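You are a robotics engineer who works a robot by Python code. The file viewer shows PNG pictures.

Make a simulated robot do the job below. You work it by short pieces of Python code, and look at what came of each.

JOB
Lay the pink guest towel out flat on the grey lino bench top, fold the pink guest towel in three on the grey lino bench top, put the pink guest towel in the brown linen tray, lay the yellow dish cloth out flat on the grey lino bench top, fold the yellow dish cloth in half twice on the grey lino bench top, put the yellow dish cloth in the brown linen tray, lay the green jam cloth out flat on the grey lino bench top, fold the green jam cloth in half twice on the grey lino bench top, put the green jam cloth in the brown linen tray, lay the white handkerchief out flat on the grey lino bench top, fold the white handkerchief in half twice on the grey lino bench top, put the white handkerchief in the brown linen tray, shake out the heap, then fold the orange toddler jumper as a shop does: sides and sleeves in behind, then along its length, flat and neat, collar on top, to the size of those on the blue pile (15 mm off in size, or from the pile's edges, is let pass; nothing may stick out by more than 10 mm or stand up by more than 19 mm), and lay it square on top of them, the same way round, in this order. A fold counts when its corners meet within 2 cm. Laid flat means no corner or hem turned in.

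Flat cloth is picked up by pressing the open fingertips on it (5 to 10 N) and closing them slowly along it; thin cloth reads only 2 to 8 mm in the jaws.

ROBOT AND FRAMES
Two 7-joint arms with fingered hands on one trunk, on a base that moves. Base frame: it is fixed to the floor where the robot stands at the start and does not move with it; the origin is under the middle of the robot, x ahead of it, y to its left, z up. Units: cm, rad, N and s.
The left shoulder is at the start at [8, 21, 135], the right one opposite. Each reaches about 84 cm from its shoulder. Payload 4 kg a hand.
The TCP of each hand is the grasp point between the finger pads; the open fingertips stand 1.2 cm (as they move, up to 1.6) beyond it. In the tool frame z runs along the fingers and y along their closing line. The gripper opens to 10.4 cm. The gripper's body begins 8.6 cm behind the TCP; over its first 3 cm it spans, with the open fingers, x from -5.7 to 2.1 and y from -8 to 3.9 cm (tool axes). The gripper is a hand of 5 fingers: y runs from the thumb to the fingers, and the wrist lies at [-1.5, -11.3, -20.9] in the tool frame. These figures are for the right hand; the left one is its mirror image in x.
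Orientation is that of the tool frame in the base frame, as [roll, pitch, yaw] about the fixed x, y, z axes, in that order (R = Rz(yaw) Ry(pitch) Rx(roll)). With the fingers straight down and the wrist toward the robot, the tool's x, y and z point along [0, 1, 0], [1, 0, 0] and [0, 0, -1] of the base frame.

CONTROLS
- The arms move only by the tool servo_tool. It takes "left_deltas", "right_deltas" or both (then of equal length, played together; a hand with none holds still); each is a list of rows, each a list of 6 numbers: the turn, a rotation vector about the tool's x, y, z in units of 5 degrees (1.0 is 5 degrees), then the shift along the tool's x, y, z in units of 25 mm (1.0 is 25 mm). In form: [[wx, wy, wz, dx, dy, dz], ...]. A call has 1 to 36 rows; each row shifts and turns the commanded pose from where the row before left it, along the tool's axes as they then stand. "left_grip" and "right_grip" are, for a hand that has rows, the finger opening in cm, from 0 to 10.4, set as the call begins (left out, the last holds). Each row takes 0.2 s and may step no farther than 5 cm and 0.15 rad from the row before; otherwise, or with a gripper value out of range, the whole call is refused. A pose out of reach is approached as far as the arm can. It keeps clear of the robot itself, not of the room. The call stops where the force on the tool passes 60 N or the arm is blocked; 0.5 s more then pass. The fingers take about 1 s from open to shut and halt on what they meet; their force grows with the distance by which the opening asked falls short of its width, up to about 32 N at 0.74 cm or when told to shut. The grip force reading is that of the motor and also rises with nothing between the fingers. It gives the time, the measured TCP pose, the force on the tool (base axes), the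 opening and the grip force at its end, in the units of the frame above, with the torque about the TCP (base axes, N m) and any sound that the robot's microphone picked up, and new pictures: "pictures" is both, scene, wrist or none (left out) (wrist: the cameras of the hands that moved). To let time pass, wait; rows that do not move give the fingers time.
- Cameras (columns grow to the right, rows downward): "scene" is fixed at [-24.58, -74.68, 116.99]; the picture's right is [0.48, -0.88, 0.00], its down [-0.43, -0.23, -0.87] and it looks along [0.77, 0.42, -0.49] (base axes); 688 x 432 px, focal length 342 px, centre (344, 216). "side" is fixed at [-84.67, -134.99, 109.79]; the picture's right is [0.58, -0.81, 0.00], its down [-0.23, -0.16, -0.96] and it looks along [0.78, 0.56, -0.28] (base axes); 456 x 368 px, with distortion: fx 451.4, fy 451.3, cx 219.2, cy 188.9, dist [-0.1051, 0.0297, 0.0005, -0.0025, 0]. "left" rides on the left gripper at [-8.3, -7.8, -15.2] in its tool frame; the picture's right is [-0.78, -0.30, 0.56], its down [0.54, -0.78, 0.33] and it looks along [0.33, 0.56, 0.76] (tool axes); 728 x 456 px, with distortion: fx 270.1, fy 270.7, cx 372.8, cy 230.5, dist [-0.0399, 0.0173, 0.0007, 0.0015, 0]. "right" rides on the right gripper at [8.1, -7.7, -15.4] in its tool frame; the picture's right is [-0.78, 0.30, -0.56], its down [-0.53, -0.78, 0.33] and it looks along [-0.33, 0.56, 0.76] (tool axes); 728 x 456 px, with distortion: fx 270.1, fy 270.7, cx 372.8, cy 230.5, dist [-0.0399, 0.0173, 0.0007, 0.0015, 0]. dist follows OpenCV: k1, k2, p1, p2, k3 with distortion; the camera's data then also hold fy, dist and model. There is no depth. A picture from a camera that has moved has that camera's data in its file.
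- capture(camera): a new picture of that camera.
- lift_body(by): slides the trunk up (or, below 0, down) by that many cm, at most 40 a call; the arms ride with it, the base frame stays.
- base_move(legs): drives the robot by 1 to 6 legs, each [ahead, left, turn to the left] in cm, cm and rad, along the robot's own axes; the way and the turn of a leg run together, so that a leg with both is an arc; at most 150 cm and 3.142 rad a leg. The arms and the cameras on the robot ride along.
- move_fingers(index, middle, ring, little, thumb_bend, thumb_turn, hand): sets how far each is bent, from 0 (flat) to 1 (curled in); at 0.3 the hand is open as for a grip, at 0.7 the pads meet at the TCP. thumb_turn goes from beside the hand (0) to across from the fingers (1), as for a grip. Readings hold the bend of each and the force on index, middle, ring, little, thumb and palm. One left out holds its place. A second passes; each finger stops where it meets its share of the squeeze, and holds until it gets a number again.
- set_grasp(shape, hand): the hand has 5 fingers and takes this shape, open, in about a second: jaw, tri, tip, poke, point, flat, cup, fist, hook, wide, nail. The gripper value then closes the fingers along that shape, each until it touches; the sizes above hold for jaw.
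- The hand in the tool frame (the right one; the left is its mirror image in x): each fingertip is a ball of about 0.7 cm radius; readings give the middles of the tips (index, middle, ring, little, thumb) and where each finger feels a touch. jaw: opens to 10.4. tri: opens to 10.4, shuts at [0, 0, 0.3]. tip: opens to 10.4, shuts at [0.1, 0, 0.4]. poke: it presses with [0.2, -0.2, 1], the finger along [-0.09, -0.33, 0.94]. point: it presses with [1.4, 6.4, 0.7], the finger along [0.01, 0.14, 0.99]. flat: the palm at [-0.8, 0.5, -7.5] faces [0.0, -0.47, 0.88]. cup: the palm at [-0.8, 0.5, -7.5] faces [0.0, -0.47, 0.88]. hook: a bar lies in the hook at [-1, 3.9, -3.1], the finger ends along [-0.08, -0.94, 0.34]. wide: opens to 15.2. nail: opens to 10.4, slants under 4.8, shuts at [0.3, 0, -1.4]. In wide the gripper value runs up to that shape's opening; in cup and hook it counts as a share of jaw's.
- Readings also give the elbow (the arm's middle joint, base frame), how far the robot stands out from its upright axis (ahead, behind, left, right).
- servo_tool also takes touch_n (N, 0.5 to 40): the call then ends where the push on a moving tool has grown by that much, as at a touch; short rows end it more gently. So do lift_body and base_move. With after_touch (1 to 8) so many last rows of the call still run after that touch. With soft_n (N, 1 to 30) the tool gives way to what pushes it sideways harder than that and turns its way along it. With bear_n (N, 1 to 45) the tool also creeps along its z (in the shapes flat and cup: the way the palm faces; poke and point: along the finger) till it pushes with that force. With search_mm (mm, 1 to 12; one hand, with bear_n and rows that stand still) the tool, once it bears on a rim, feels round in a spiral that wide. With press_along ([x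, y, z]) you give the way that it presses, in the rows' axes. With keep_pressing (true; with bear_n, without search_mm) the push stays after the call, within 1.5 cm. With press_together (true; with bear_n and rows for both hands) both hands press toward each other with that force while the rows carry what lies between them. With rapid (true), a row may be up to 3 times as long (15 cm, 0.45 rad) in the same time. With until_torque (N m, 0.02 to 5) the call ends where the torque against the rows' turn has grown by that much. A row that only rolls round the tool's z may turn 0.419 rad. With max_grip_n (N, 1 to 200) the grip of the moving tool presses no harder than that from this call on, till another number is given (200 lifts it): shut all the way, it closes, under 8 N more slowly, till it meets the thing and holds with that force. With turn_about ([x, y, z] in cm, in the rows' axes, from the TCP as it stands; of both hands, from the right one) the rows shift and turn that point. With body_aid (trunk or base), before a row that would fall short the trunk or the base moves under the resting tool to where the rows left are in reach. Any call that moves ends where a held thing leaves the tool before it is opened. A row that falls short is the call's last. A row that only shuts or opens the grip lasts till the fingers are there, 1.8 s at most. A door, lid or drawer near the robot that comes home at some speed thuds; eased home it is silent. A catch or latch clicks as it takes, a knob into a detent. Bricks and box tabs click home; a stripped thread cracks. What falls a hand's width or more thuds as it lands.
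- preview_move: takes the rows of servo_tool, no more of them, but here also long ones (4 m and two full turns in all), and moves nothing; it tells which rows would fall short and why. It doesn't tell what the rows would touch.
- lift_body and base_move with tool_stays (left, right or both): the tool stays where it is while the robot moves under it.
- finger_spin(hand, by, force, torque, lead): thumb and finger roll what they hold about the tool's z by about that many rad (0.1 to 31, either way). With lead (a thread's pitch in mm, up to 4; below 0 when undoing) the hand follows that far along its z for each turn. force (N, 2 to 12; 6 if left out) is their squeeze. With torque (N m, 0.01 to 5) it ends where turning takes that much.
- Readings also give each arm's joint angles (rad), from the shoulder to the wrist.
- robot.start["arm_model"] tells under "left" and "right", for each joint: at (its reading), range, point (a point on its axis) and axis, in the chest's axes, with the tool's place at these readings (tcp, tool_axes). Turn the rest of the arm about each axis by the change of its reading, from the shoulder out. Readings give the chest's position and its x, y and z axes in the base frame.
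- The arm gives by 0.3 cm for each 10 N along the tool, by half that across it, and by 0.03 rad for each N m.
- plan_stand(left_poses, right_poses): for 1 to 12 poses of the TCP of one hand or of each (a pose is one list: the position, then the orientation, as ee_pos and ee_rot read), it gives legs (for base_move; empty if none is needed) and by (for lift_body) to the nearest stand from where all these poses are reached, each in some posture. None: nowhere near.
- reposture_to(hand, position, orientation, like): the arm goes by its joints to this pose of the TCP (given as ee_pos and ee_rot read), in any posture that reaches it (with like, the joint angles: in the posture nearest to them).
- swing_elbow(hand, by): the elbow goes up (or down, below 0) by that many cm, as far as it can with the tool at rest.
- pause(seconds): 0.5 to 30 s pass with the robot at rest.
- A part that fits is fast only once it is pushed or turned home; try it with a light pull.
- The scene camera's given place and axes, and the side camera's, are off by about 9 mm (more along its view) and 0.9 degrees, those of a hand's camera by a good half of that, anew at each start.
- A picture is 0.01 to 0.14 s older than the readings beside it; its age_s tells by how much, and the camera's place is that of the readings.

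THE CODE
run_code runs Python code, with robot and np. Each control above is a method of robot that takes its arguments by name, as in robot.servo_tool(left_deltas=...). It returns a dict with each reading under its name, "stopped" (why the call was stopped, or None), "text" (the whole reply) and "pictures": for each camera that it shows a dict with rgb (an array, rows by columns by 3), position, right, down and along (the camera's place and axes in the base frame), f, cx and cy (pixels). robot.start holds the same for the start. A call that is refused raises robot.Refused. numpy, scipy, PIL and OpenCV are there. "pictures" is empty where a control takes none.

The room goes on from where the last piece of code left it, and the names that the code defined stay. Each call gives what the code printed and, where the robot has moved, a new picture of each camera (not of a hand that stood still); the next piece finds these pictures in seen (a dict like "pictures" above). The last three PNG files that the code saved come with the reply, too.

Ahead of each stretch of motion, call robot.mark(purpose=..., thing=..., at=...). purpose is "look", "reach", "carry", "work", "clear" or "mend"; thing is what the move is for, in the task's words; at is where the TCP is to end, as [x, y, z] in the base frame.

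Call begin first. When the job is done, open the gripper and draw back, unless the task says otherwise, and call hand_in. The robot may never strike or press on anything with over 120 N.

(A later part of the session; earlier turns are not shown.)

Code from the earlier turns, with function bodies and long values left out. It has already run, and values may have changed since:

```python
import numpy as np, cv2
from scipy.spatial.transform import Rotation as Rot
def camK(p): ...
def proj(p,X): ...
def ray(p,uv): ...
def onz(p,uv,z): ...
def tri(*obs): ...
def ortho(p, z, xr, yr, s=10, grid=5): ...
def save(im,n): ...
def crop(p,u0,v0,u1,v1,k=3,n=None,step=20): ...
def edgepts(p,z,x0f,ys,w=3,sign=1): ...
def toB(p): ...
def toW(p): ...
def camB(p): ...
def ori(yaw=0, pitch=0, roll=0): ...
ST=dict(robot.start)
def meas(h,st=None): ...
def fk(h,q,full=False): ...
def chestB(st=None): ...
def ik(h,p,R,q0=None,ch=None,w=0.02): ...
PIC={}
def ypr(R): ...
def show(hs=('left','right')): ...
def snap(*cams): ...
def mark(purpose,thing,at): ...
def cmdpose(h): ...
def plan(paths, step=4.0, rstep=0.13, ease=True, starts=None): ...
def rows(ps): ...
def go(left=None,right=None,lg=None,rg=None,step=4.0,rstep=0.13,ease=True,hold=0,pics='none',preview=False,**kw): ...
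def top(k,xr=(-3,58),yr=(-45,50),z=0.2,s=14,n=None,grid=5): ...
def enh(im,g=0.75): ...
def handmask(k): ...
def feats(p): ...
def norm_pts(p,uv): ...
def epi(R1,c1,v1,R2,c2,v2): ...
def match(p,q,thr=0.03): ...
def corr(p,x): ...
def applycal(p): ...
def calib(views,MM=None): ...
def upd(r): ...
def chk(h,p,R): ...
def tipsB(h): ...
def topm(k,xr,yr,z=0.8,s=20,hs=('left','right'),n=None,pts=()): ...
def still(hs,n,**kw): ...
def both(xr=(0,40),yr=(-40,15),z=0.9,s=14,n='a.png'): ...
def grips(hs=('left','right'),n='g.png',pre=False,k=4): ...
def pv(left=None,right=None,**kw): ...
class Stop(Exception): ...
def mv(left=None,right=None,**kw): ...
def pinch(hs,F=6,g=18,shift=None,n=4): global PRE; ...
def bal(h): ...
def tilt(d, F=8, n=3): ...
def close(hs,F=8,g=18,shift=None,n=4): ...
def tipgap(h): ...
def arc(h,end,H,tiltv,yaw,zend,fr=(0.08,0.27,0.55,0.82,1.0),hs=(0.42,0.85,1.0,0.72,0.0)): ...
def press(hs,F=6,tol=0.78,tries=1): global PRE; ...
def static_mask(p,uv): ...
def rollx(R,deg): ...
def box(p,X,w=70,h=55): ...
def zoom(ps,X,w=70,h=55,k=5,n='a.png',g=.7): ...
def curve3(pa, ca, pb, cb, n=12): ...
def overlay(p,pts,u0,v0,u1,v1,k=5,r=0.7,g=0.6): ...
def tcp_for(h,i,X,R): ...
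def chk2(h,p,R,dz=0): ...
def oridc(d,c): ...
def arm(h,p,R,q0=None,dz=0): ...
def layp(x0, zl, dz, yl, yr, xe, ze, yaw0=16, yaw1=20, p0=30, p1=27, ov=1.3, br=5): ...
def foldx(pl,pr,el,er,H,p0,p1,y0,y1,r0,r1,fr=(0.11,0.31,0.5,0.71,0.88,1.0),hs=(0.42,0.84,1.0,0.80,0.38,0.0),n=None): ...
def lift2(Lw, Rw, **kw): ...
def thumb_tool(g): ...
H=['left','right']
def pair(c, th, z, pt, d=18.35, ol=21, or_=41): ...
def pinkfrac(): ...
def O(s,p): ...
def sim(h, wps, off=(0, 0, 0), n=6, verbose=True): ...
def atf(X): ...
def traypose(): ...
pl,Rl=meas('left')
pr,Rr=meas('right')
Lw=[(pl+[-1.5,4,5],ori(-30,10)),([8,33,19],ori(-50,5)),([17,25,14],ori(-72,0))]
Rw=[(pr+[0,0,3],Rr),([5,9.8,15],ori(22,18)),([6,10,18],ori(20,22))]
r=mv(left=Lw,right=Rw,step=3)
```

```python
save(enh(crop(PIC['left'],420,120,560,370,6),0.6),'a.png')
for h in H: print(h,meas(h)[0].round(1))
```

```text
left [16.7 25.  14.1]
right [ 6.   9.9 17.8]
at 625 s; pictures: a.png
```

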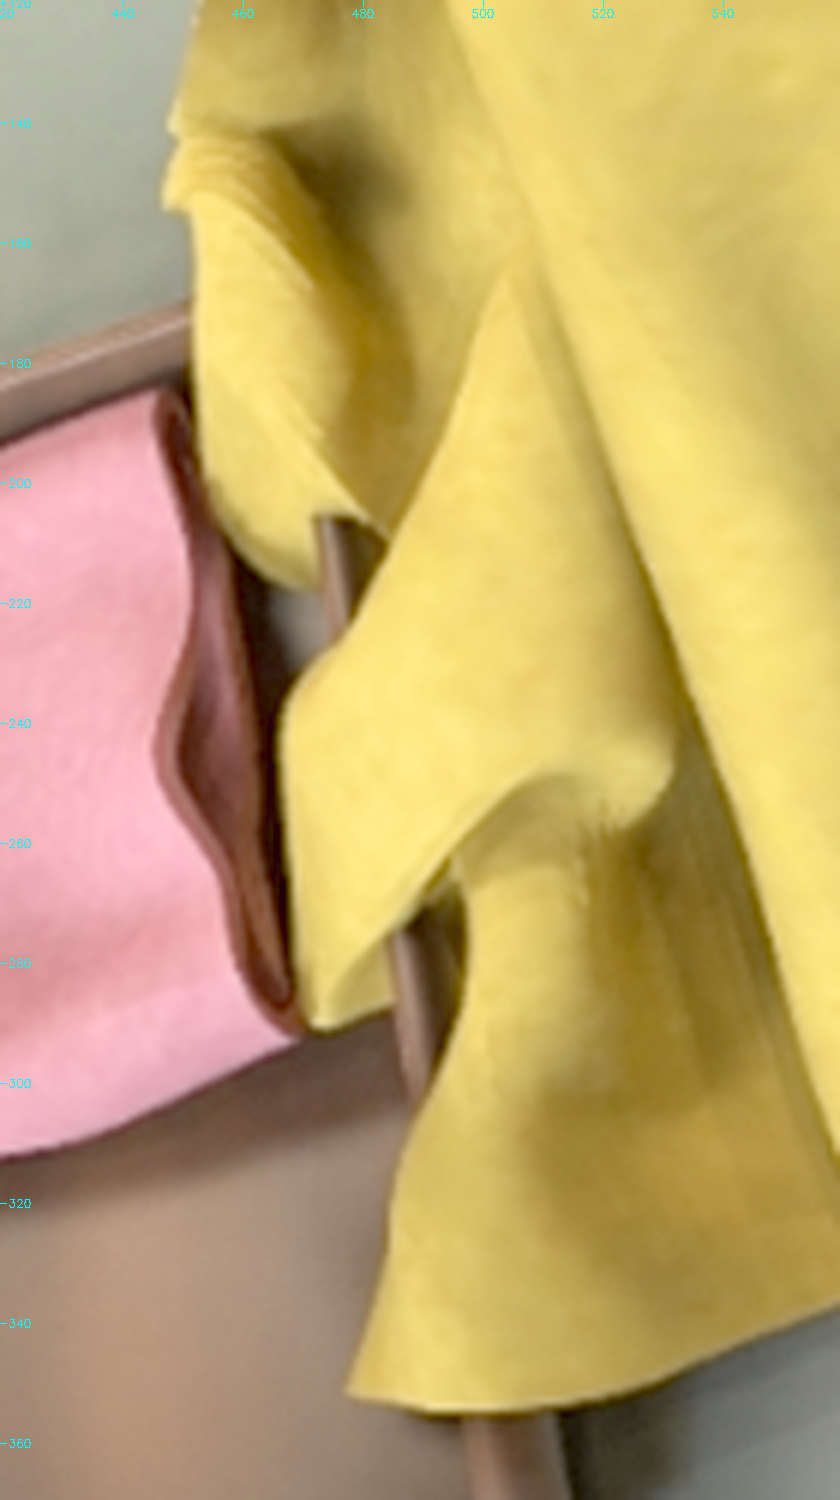

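```python
mark('mend','brown linen tray',[17,20.5,4.2])
mv(left=[([17,21.5,8],ori(-82,0)),([17,20.7,4.9],ori(-85,0))],right=[([7.5,11,21],ori(20,22)),([9,12,24],ori(20,22))],step=2.5)
still(['left'],6,bear_n=15,keep_pressing=True)
show(['left'])
mark('mend','yellow dish cloth',[9.5,13,34])
r=go(right=[([9.5,13,33],ori(20,22))],step=0.5,ease=False,touch_n=7,max_grip_n=22,rg=0)
show(H); print([tipgap(h) for h in H]); snap('left','right','scene','side')
save(np.hstack([enh(crop(PIC['scene'],200,30,340,150,6),0.8),enh(crop(PIC['side'],90,20,230,140,6),0.8)]),'c.png')
```

```text
left p [17.18 20.75  3.79] ypr [-85.4   0.7   0.1] F [-2.   1.8 15.4] gap 3.95 gf 0.1 ff [0.1, 0.0, 0.0, 0.0, 0.1, 0.1] elb [-3. 53. 34.]
stopped: stopped in row 12 (right hand): the force on the tool changed by as much as was asked; the commanded pose now lies on the row's line, as far along as the tool got
left p [17.18 20.71  3.84] ypr [-85.3   0.8   0.1] F [-0.6  1.3 14.8] gap 4.1 gf 0.2 ff [0.0, 0.0, 0.0, 0.0, 0.1, 0.0] elb [-3. 53. 34.]
right p [ 9.23 12.68 28.61] ypr [19.8 22.   0.1] F [ 0.6  1.3 -4.9] gap 0.0 gf 22.3 ff [0.0, 0.0, 0.0, 0.0, 0.0, 0.0] elb [-20.   4.  16.]
STOPPED stopped in row 12 (right hand): the force on the tool changed by as much as was asked; the commanded pose now lies on the row's line, as far along as the tool got
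[[5.5, 5.39], [1.05, 1.33]]
at 634 s; pictures: scene, right, left, side, c.png
```

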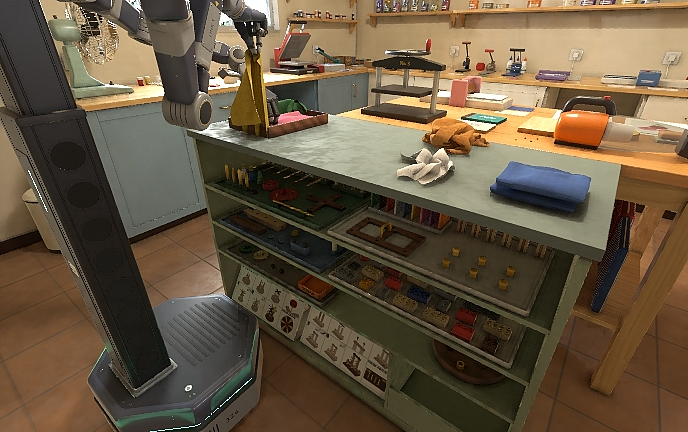

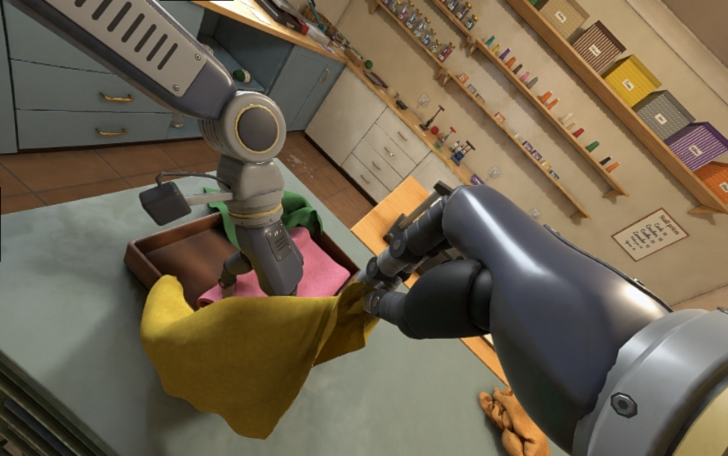

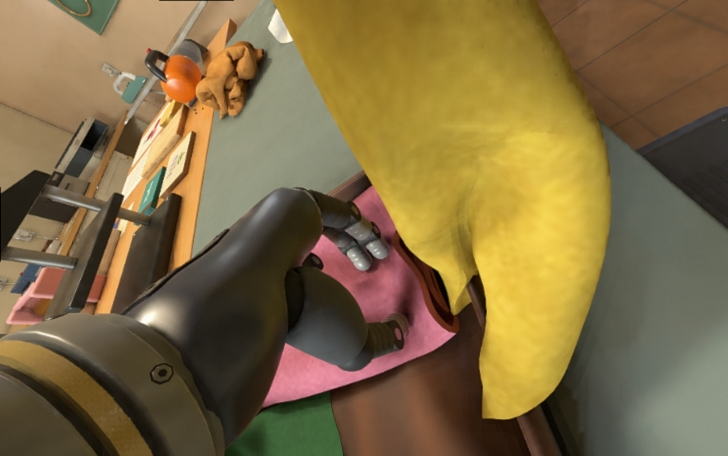

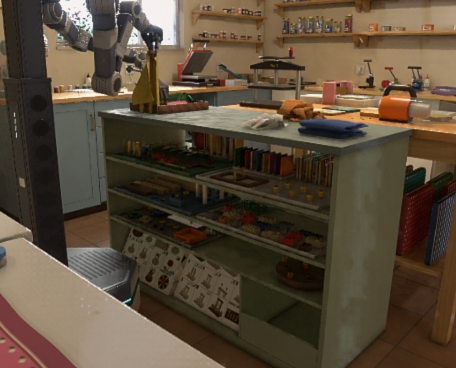

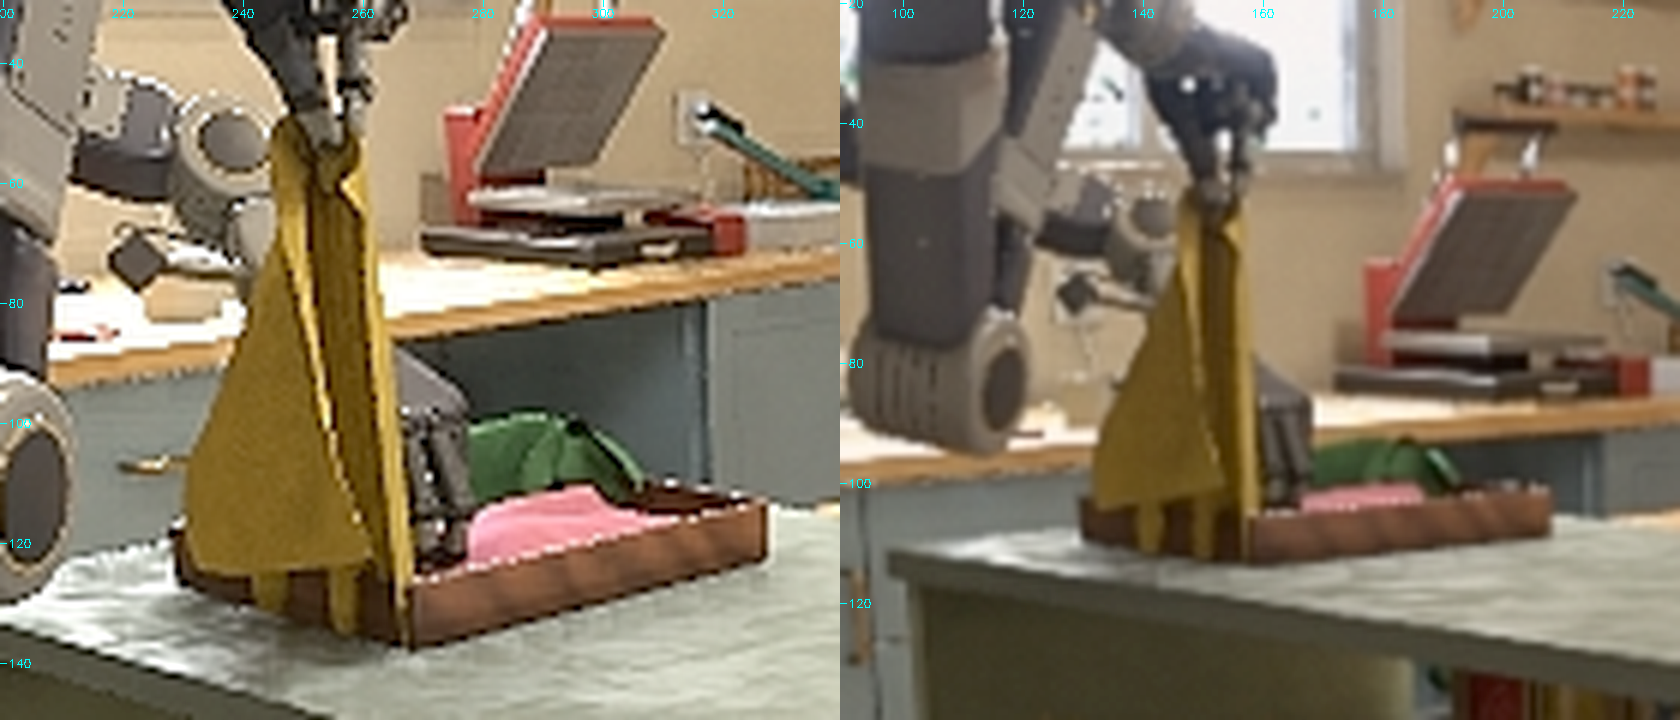

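```python
still(['left'],5,bear_n=27,keep_pressing=True)
p,R=cmdpose('right')
r=go(right=[(p+[0.1,0.3,5],R)],step=0.3,ease=False,touch_n=9.5,max_grip_n=30,rg=0)
show(H); print([tipgap(h) for h in H]); snap('left','right','scene','side')
save(np.hstack([enh(crop(PIC['scene'],200,30,340,150,6),0.8),enh(crop(PIC['side'],90,20,230,140,6),0.8)]),'c.png')
```

```text
stopped: stopped in row 7 (right hand): the force on the tool changed by as much as was asked; the commanded pose now lies on the row's line, as far along as the tool got
left p [17.39 20.51  3.56] ypr [-85.1   1.2   0.1] F [-0.9 -1.2 26.9] gap 2.96 gf 0.4 ff [0.0, 0.0, 0.0, 0.0, 0.0, 0.0] elb [-3. 52. 33.]
right p [ 9.42 12.68 29.67] ypr [19.8 22.2  0.1] F [  0.5   0.5 -11.4] gap 0.0 gf 30.6 ff [0.0, 0.0, 0.0, 0.0, 0.1, 0.0] elb [-19.   5.  17.]
STOPPED stopped in row 7 (right hand): the force on the tool changed by as much as was asked; the commanded pose now lies on the row's line, as far along as the tool got
[[3.95, 4.09], [0.99, 1.54]]
at 645 s; pictures: scene, right, left, side, c.png
```

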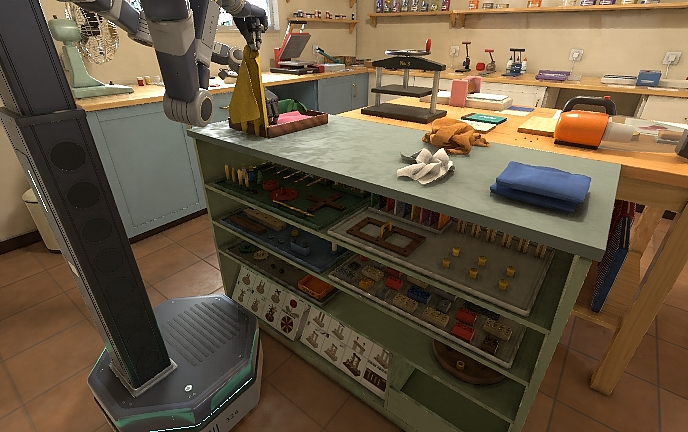

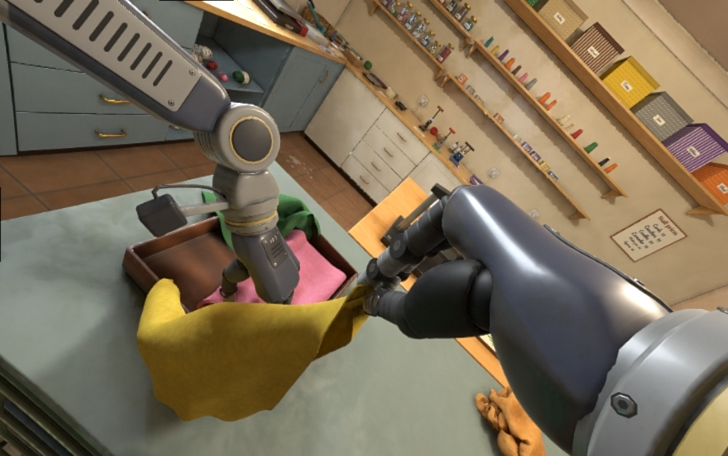

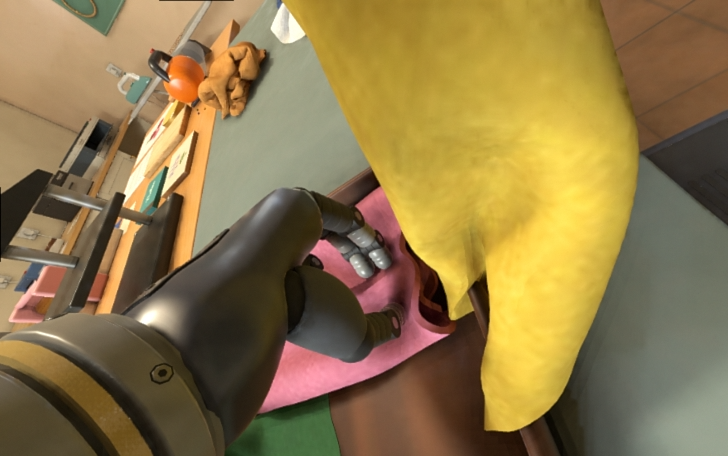

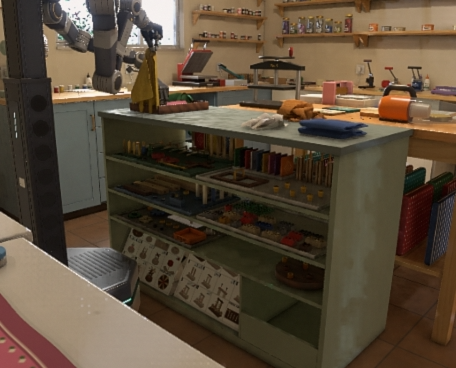

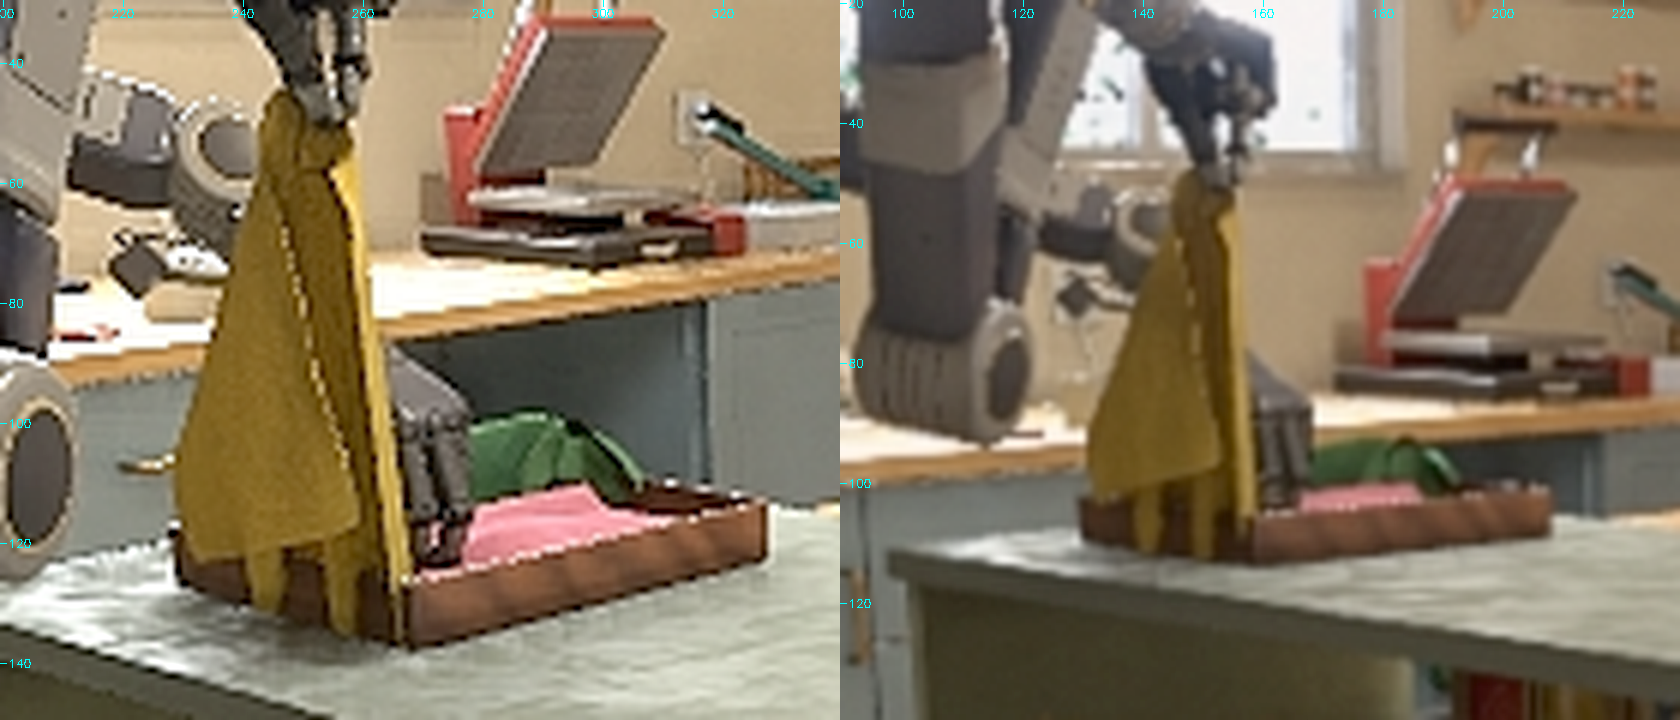

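```python
p,R=meas('right')
go(right=[(p+[0,0,-3.6],R)],step=1.0,max_grip_n=14,rg=0)
p,R=meas('left')
go(left=[(p+[0,0,0.75],R)],lg=4.4,step=0.3,hold=1)
Rt=ori(-90,0); Rt=Rot.from_euler('y',-45,degrees=True).as_matrix()@Rt
print(Rt.round(2))
Lw=[(p+[0,2,8],R),([12,36,15],ori(-88,0)),([4,37,8],Rot.from_euler('y',-25,degrees=True).as_matrix()@ori(-90,0)),([4,30,3.8],Rt)]
Rw=[([11,11,25.5],ori(20,22)),([14,9,24.5],ori(20,22)),([17,8,23],ori(20,22)),([17,8,23],ori(20,22))]
print(pv(Lw,Rw)); sim('left',Lw)
```

```text
[[ 0.71  0.    0.71]
 [ 0.   -1.    0.  ]
 [ 0.71  0.   -0.71]]
True
   left [17. 23. 12.] err 0.0 elb [-3. 55. 38.] q [ 0.62  1.33 -1.72  1.29  1.94 -0.93 -1.01]
   left [12. 36. 15.] err 0.0 elb [-12.  63.  40.] q [ 1.03  1.4  -1.7   1.49  2.02 -1.15 -1.22]
   left [ 4. 37.  8.] err 0.0 elb [-27.  65.  35.] q [ 1.56  1.21 -2.06  1.95  1.6  -0.67 -1.5 ]
   left [ 4. 30.  4.] err 0.0 elb [-32.  60.  27.] q [ 1.77  0.89 -2.41  1.96  0.97 -0.33 -1.49]
left (0, 0, 0) worst 0.0 margin 0.10
at 650 s; pictures: scene, right, left, side
```

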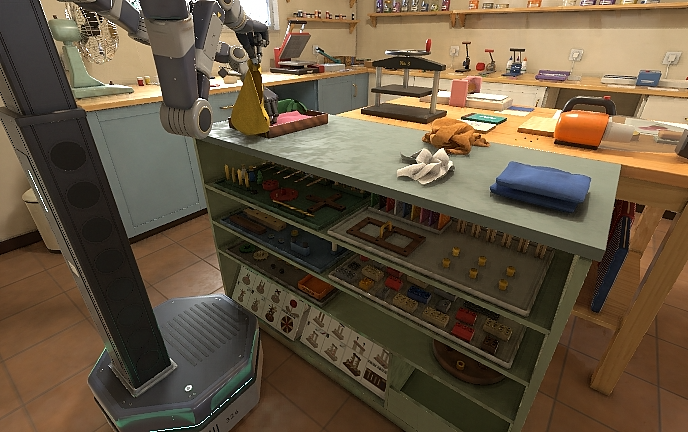

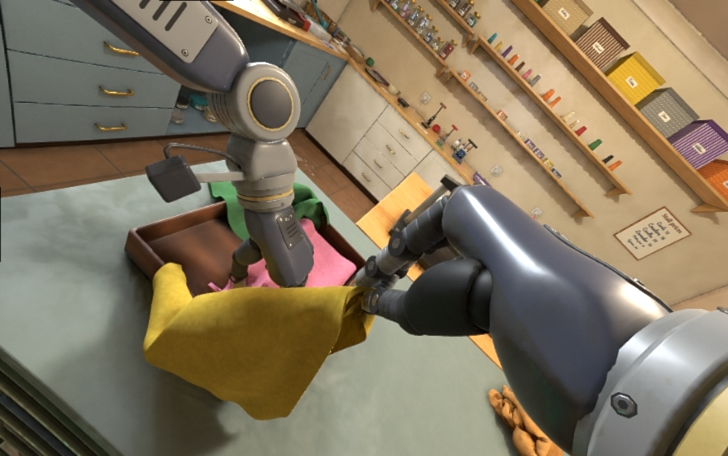

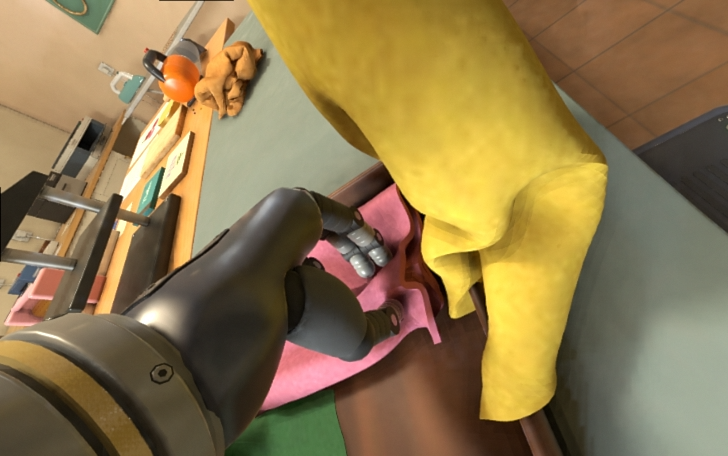

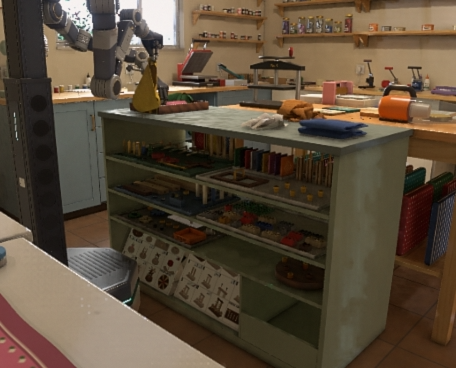

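```python
show(H); print(tipgap('left'), ST['left_bend']); print(ST['text'][:1500])
save(enh(crop(PIC['left'],310,170,500,380,5),0.7),'a.png')
```

```text
left p [17.19 20.55  3.86] ypr [-85.6   0.4   0. ] F [ 0.9 -1.4  3.9] gap 3.11 gf 4.7 ff [0.0, 0.1, 0.1, 0.1, 0.1, 0.0] elb [-3. 53. 34.]
right p [ 9.52 12.65 25.81] ypr [19.8 22.  -0.1] F [-0.2  0.1  0.7] gap 0.0 gf 13.9 ff [0.1, 0.1, 0.1, 0.0, 0.1, 0.0] elb [-23.   1.  15.]
[3.32, 3.44] [0.6, 0.6, 0.98, 0.99, 0.61, 1.0]
time_s: 649.3
left_ee_pos: [70.52, 10.64, 88.86]
left_ee_rot: [3.135, 0.0, -0.065]
left_wrist_force: [0.7, -1.5, 3.9]
left_moment: [-0.07, 0.02, 0.01]
left_finger_gap: 3.11
left_grasp_force: 4.7
left_shape: tri
left_bend: [0.6, 0.6, 0.98, 0.99, 0.61, 1.0]
left_finger forces: [0.0, 0.1, 0.1, 0.1, 0.1, 0.0]
left_fingertips: [[-0.74, 2.03, 0.31], [0.88, 2.15, 0.19], [2.51, -0.66, -6.03], [3.63, -0.75, -6.54], [-0.15, -1.29, 0.04]]
left_joint angles: [0.525, 1.19, -1.777, 1.154, 1.897, -0.84, -1.1]
left_elbow: [55.55, 45.23, 118.83]
right_ee_pos: [61.8, 3.91, 110.81]
right_ee_rot: [2.757, 0.001, 1.773]
right_wrist_force: [-0.2, 0.1, 0.7]
right_moment: [-0.01, -0.01, 0.0]
right_finger_gap: 0.0
right_grasp_force: 13.9
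right_shape: tri
right_bend: [0.7, 0.69, 1.0, 1.0, 0.7, 1.0]
right_finger forces: [0.1, 0.1, 0.1, 0.0, 0.1, 0.0]
right_fingertips: [[1.02, 0.1, 0.38], [-0.58, 0.51, 0.59], [-2.5, -0.55, -6.5], [-3.61, -0.59, -7.0], [-0.11, -0.88, 0.54]]
right_joint angles: [-0.935, 0.284, 0.464, 2.272, -0.187, -1.487, -0.021]
right_elbow: [28.36, -3.53, 100.35]
left joints allow a turn about the tool's z of: [1.396, -0.349]
trunk travel left (down, up): [-67.2, 16.8]
robot x, y, heading: [19.36, 13.14, -0.145]
stands out: [57.5, 27.0, 43.2, 30.0]
chest position: [19.33, 13.05, 129.77]
chest axes: [[0.9898, -0.1428, -0.001], [0.1428, 0.9898, -0.0002], [0.001, 0.0, 1.0]]
at 650 s; pictures: a.png
```

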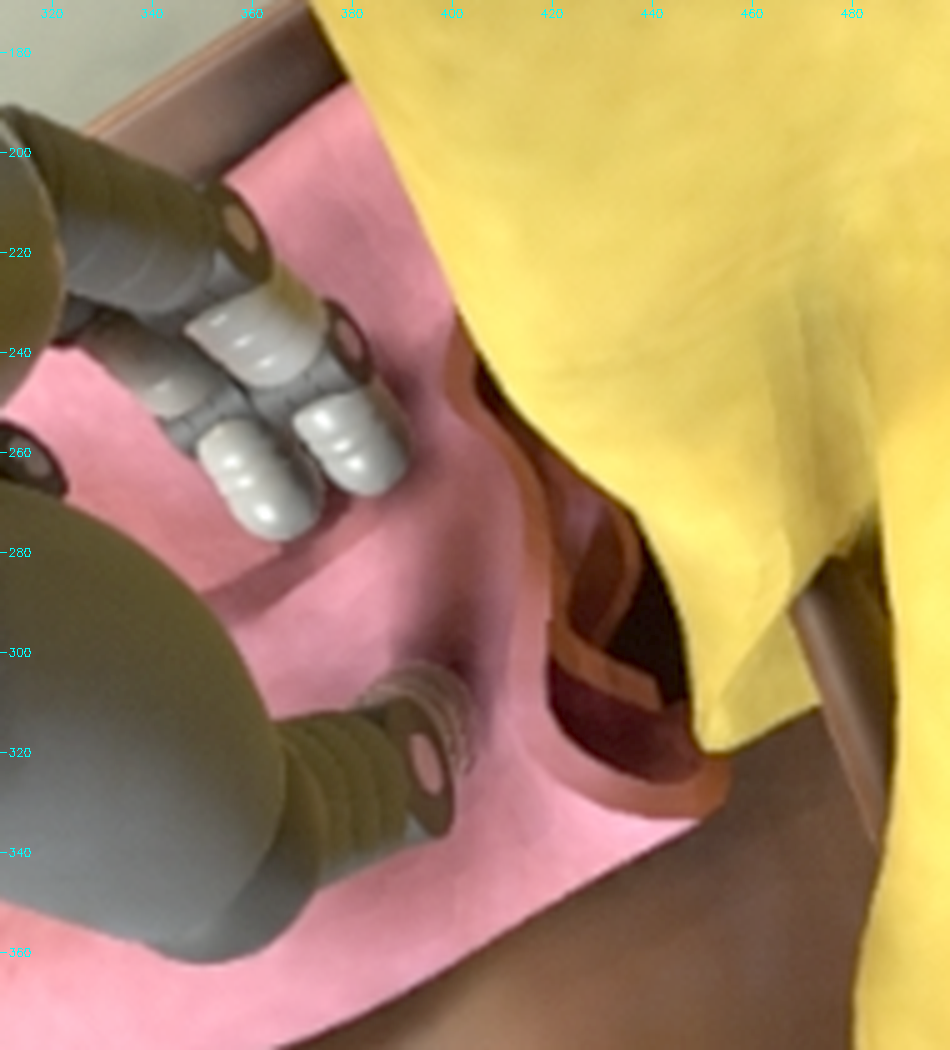

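```python
p,R=meas('left')
def tilty(yaw,t): return Rot.from_euler('y',-t,degrees=True).as_matrix()@ori(yaw,0)
mark('mend','yellow dish cloth',[4,31,4])
Lw=[(p+[0,0,2.5],R),(p+[0,2,8],R),([12,36,15],ori(-88,0)),([4,37,8],tilty(-90,25)),([4,31,4],tilty(-90,42))]
mv(left=Lw,step=3.5)
show(H); snap('left','right','scene','side')
save(enh(crop(PIC['left'],330,100,650,330,5),0.6),'a.png')
```

```text
left p [ 3.92 31.    4.3 ] ypr [-89.8  -0.3  42.1] F [-0.5 -0.1  0.3] gap 4.39 gf 0.0 ff [0.0, 0.0, 0.0, 0.1, 0.0, 0.1] elb [-31.  61.  28.]
right p [ 9.58 12.84 25.86] ypr [19.8 22.  -0.1] F [ 0.3 -0.9 -0.8] gap 0.0 gf 13.8 ff [0.1, 0.0, 0.0, 0.0, 0.1, 0.0] elb [-23.   1.  15.]
at 653 s; pictures: scene, left, side, a.png
```

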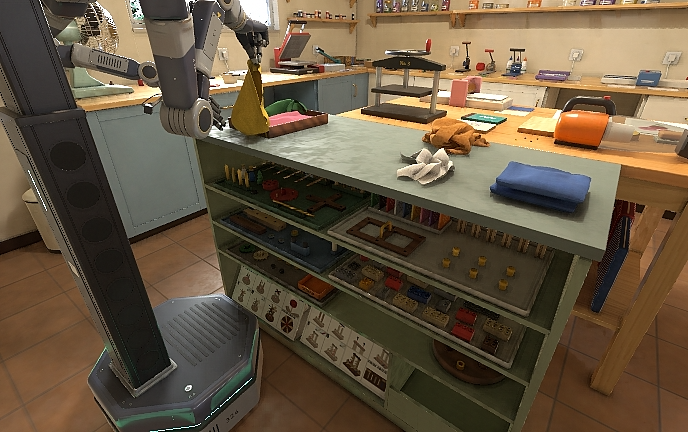

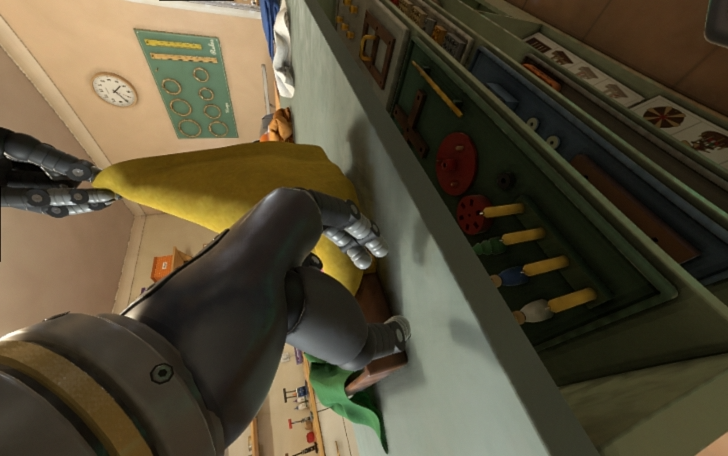

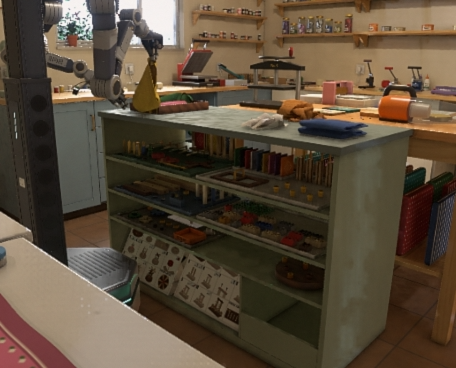

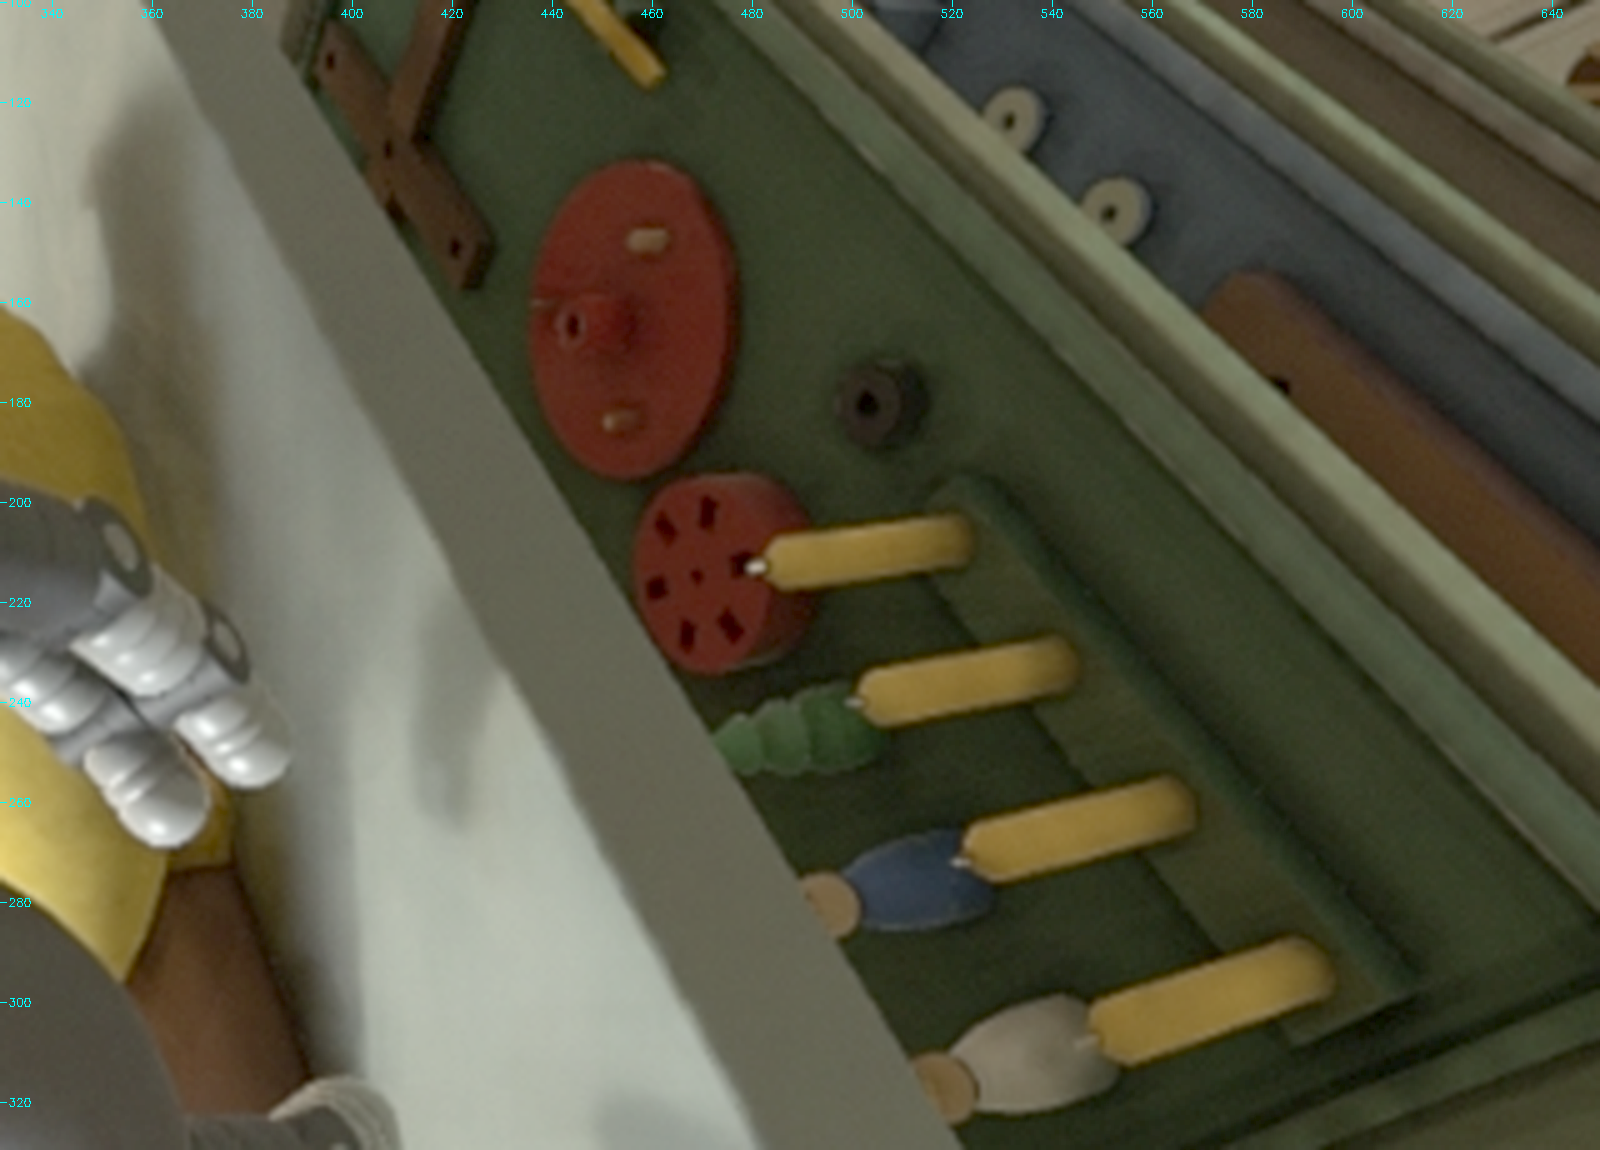

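```python
pr,Rr=meas('right')
mv(left=[([4.5,29,3.6],tilty(-90,42)),([5.5,26.8,3.3],tilty(-90,42))],right=[([10,12.5,27.5],Rr),([10.3,12.3,28.8],Rr)],step=1.2,lg=5)
show(H); snap('left','right','scene','side')
save(enh(crop(PIC['left'],290,170,470,380,6),0.55),'a.png')
save(np.hstack([enh(crop(PIC['scene'],200,70,340,150,6),0.8),enh(crop(PIC['side'],90,60,230,140,6),0.8)]),'c.png')
```

```text
left p [ 5.34 27.09  3.16] ypr [-89.8  -0.2  41.8] F [0.3 0.5 0.1] gap 4.89 gf 0.1 ff [0.0, 0.1, 0.0, 0.0, 0.1, 0.0] elb [-29.  59.  25.]
right p [10.35 12.17 28.54] ypr [19.8 22.  -0.1] F [-0.7 -0.4 -2.9] gap 0.0 gf 14.2 ff [0.0, 0.0, 0.0, 0.0, 0.1, 0.0] elb [-20.   3.  17.]
at 656 s; pictures: scene, right, left, side, a.png, c.png
```

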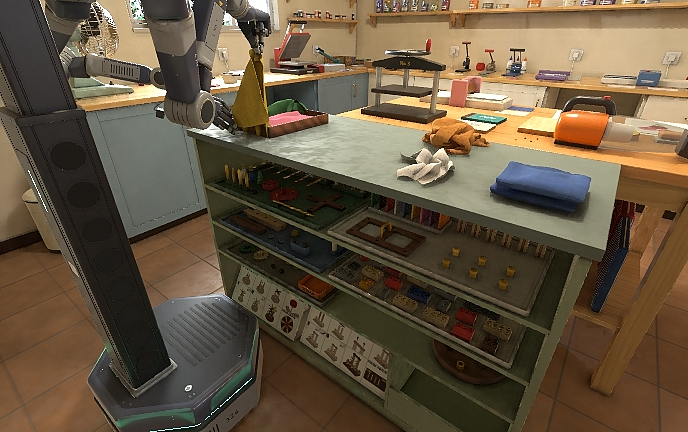

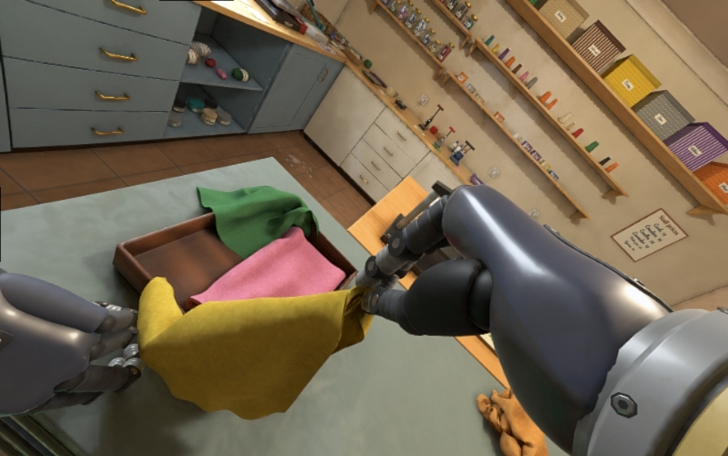

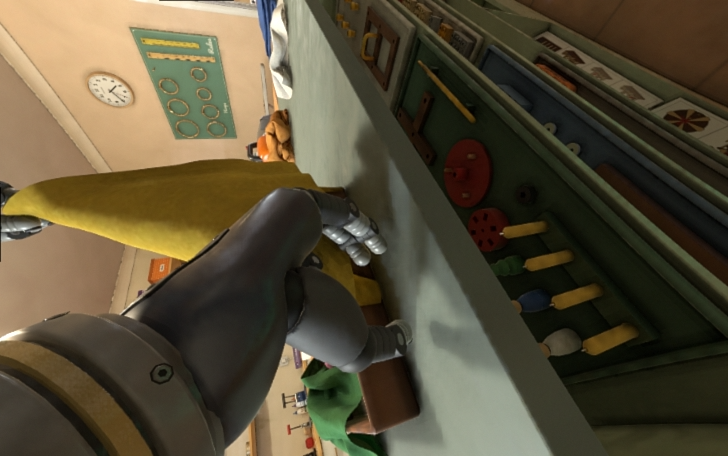

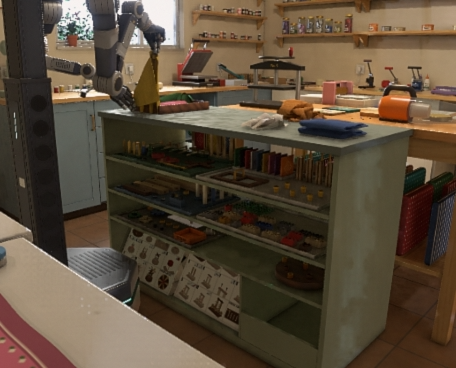

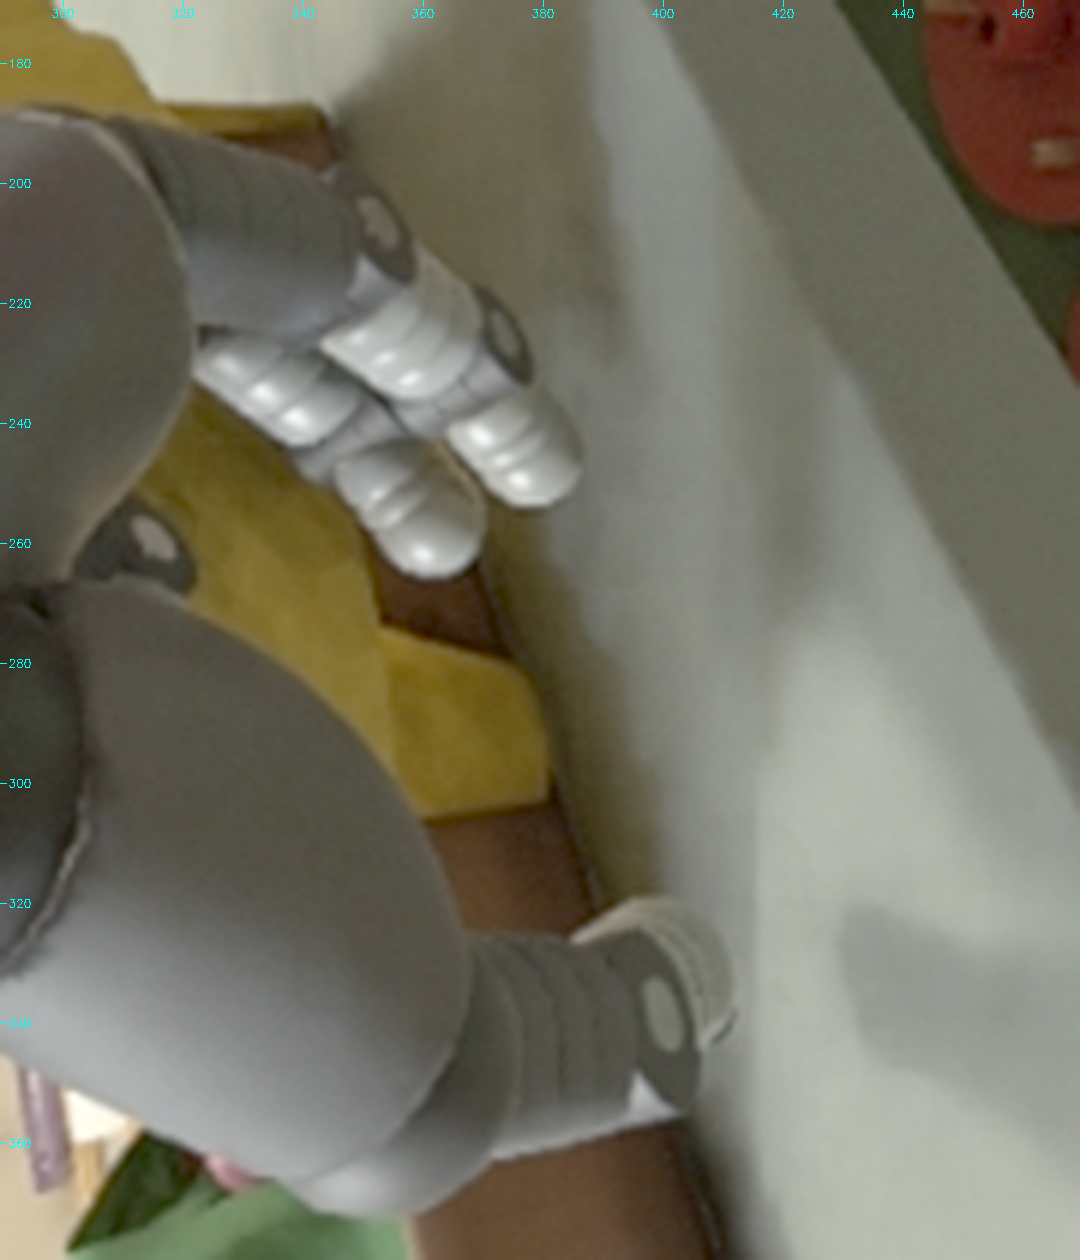

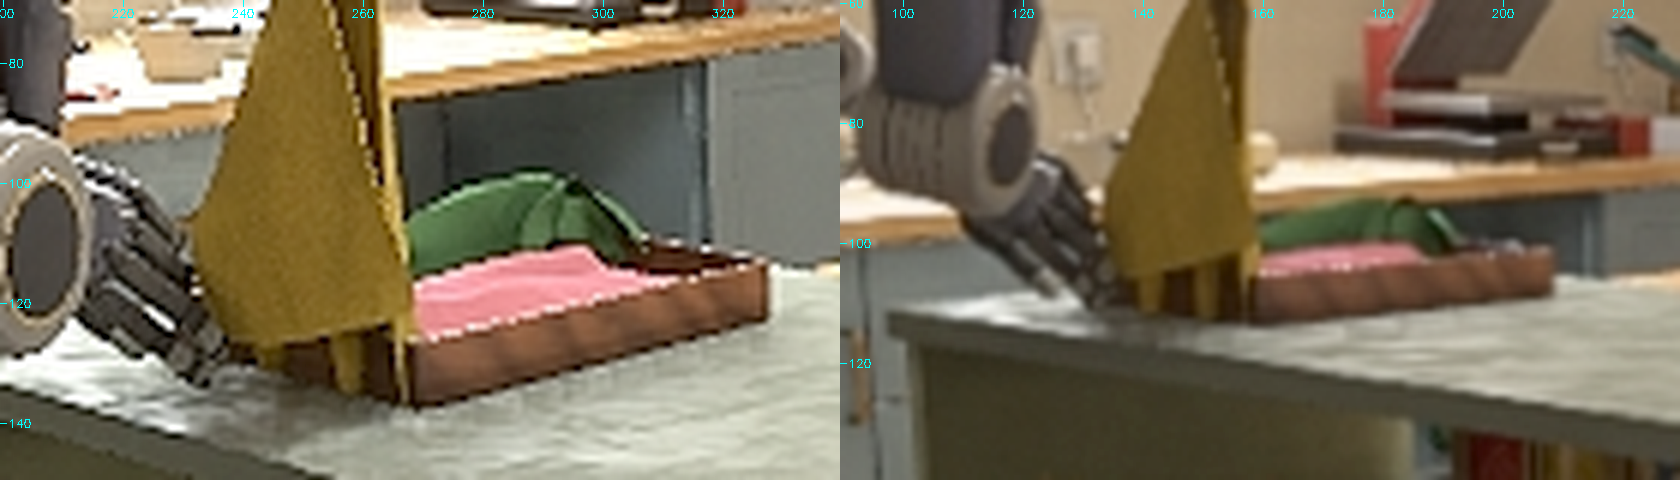

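```python
Pl,Pr,Ps,Pd=PIC['left'],PIC['right'],PIC['scene'],PIC['side']
save(enh(crop(Pr,90,170,340,430,5),0.6),'a.png')
for uv in[(381,304),(380,287),(376,279),(383,306),(372,272),(343,188),(345,194),(420,411)]:
    print(uv,[onz(Pl,uv,z).round(1).tolist() for z in(0.6,1.0)])
print(tri((Pr,(114,263)),(Pl,(420,411))))
```

```text
(381, 304) [[13.0, 25.7, 0.6], [11.9, 26.1, 1.0]]
(380, 287) [[11.7, 24.5, 0.6], [10.6, 24.9, 1.0]]
(376, 279) [[11.9, 23.5, 0.6], [10.9, 24.0, 1.0]]
(383, 306) [[12.7, 26.0, 0.6], [11.6, 26.4, 1.0]]
(372, 272) [[12.3, 22.5, 0.6], [11.2, 23.0, 1.0]]
(343, 188) [[11.7, 10.8, 0.6], [10.7, 11.8, 1.0]]
(345, 194) [[11.8, 11.8, 0.6], [10.8, 12.8, 1.0]]
(420, 411) [[12.9, 34.9, 0.6], [11.9, 34.9, 1.0]]
(array([11.87465113, 34.86006451,  0.98422487]), [0.03, 0.03])
at 656 s; pictures: a.png
```

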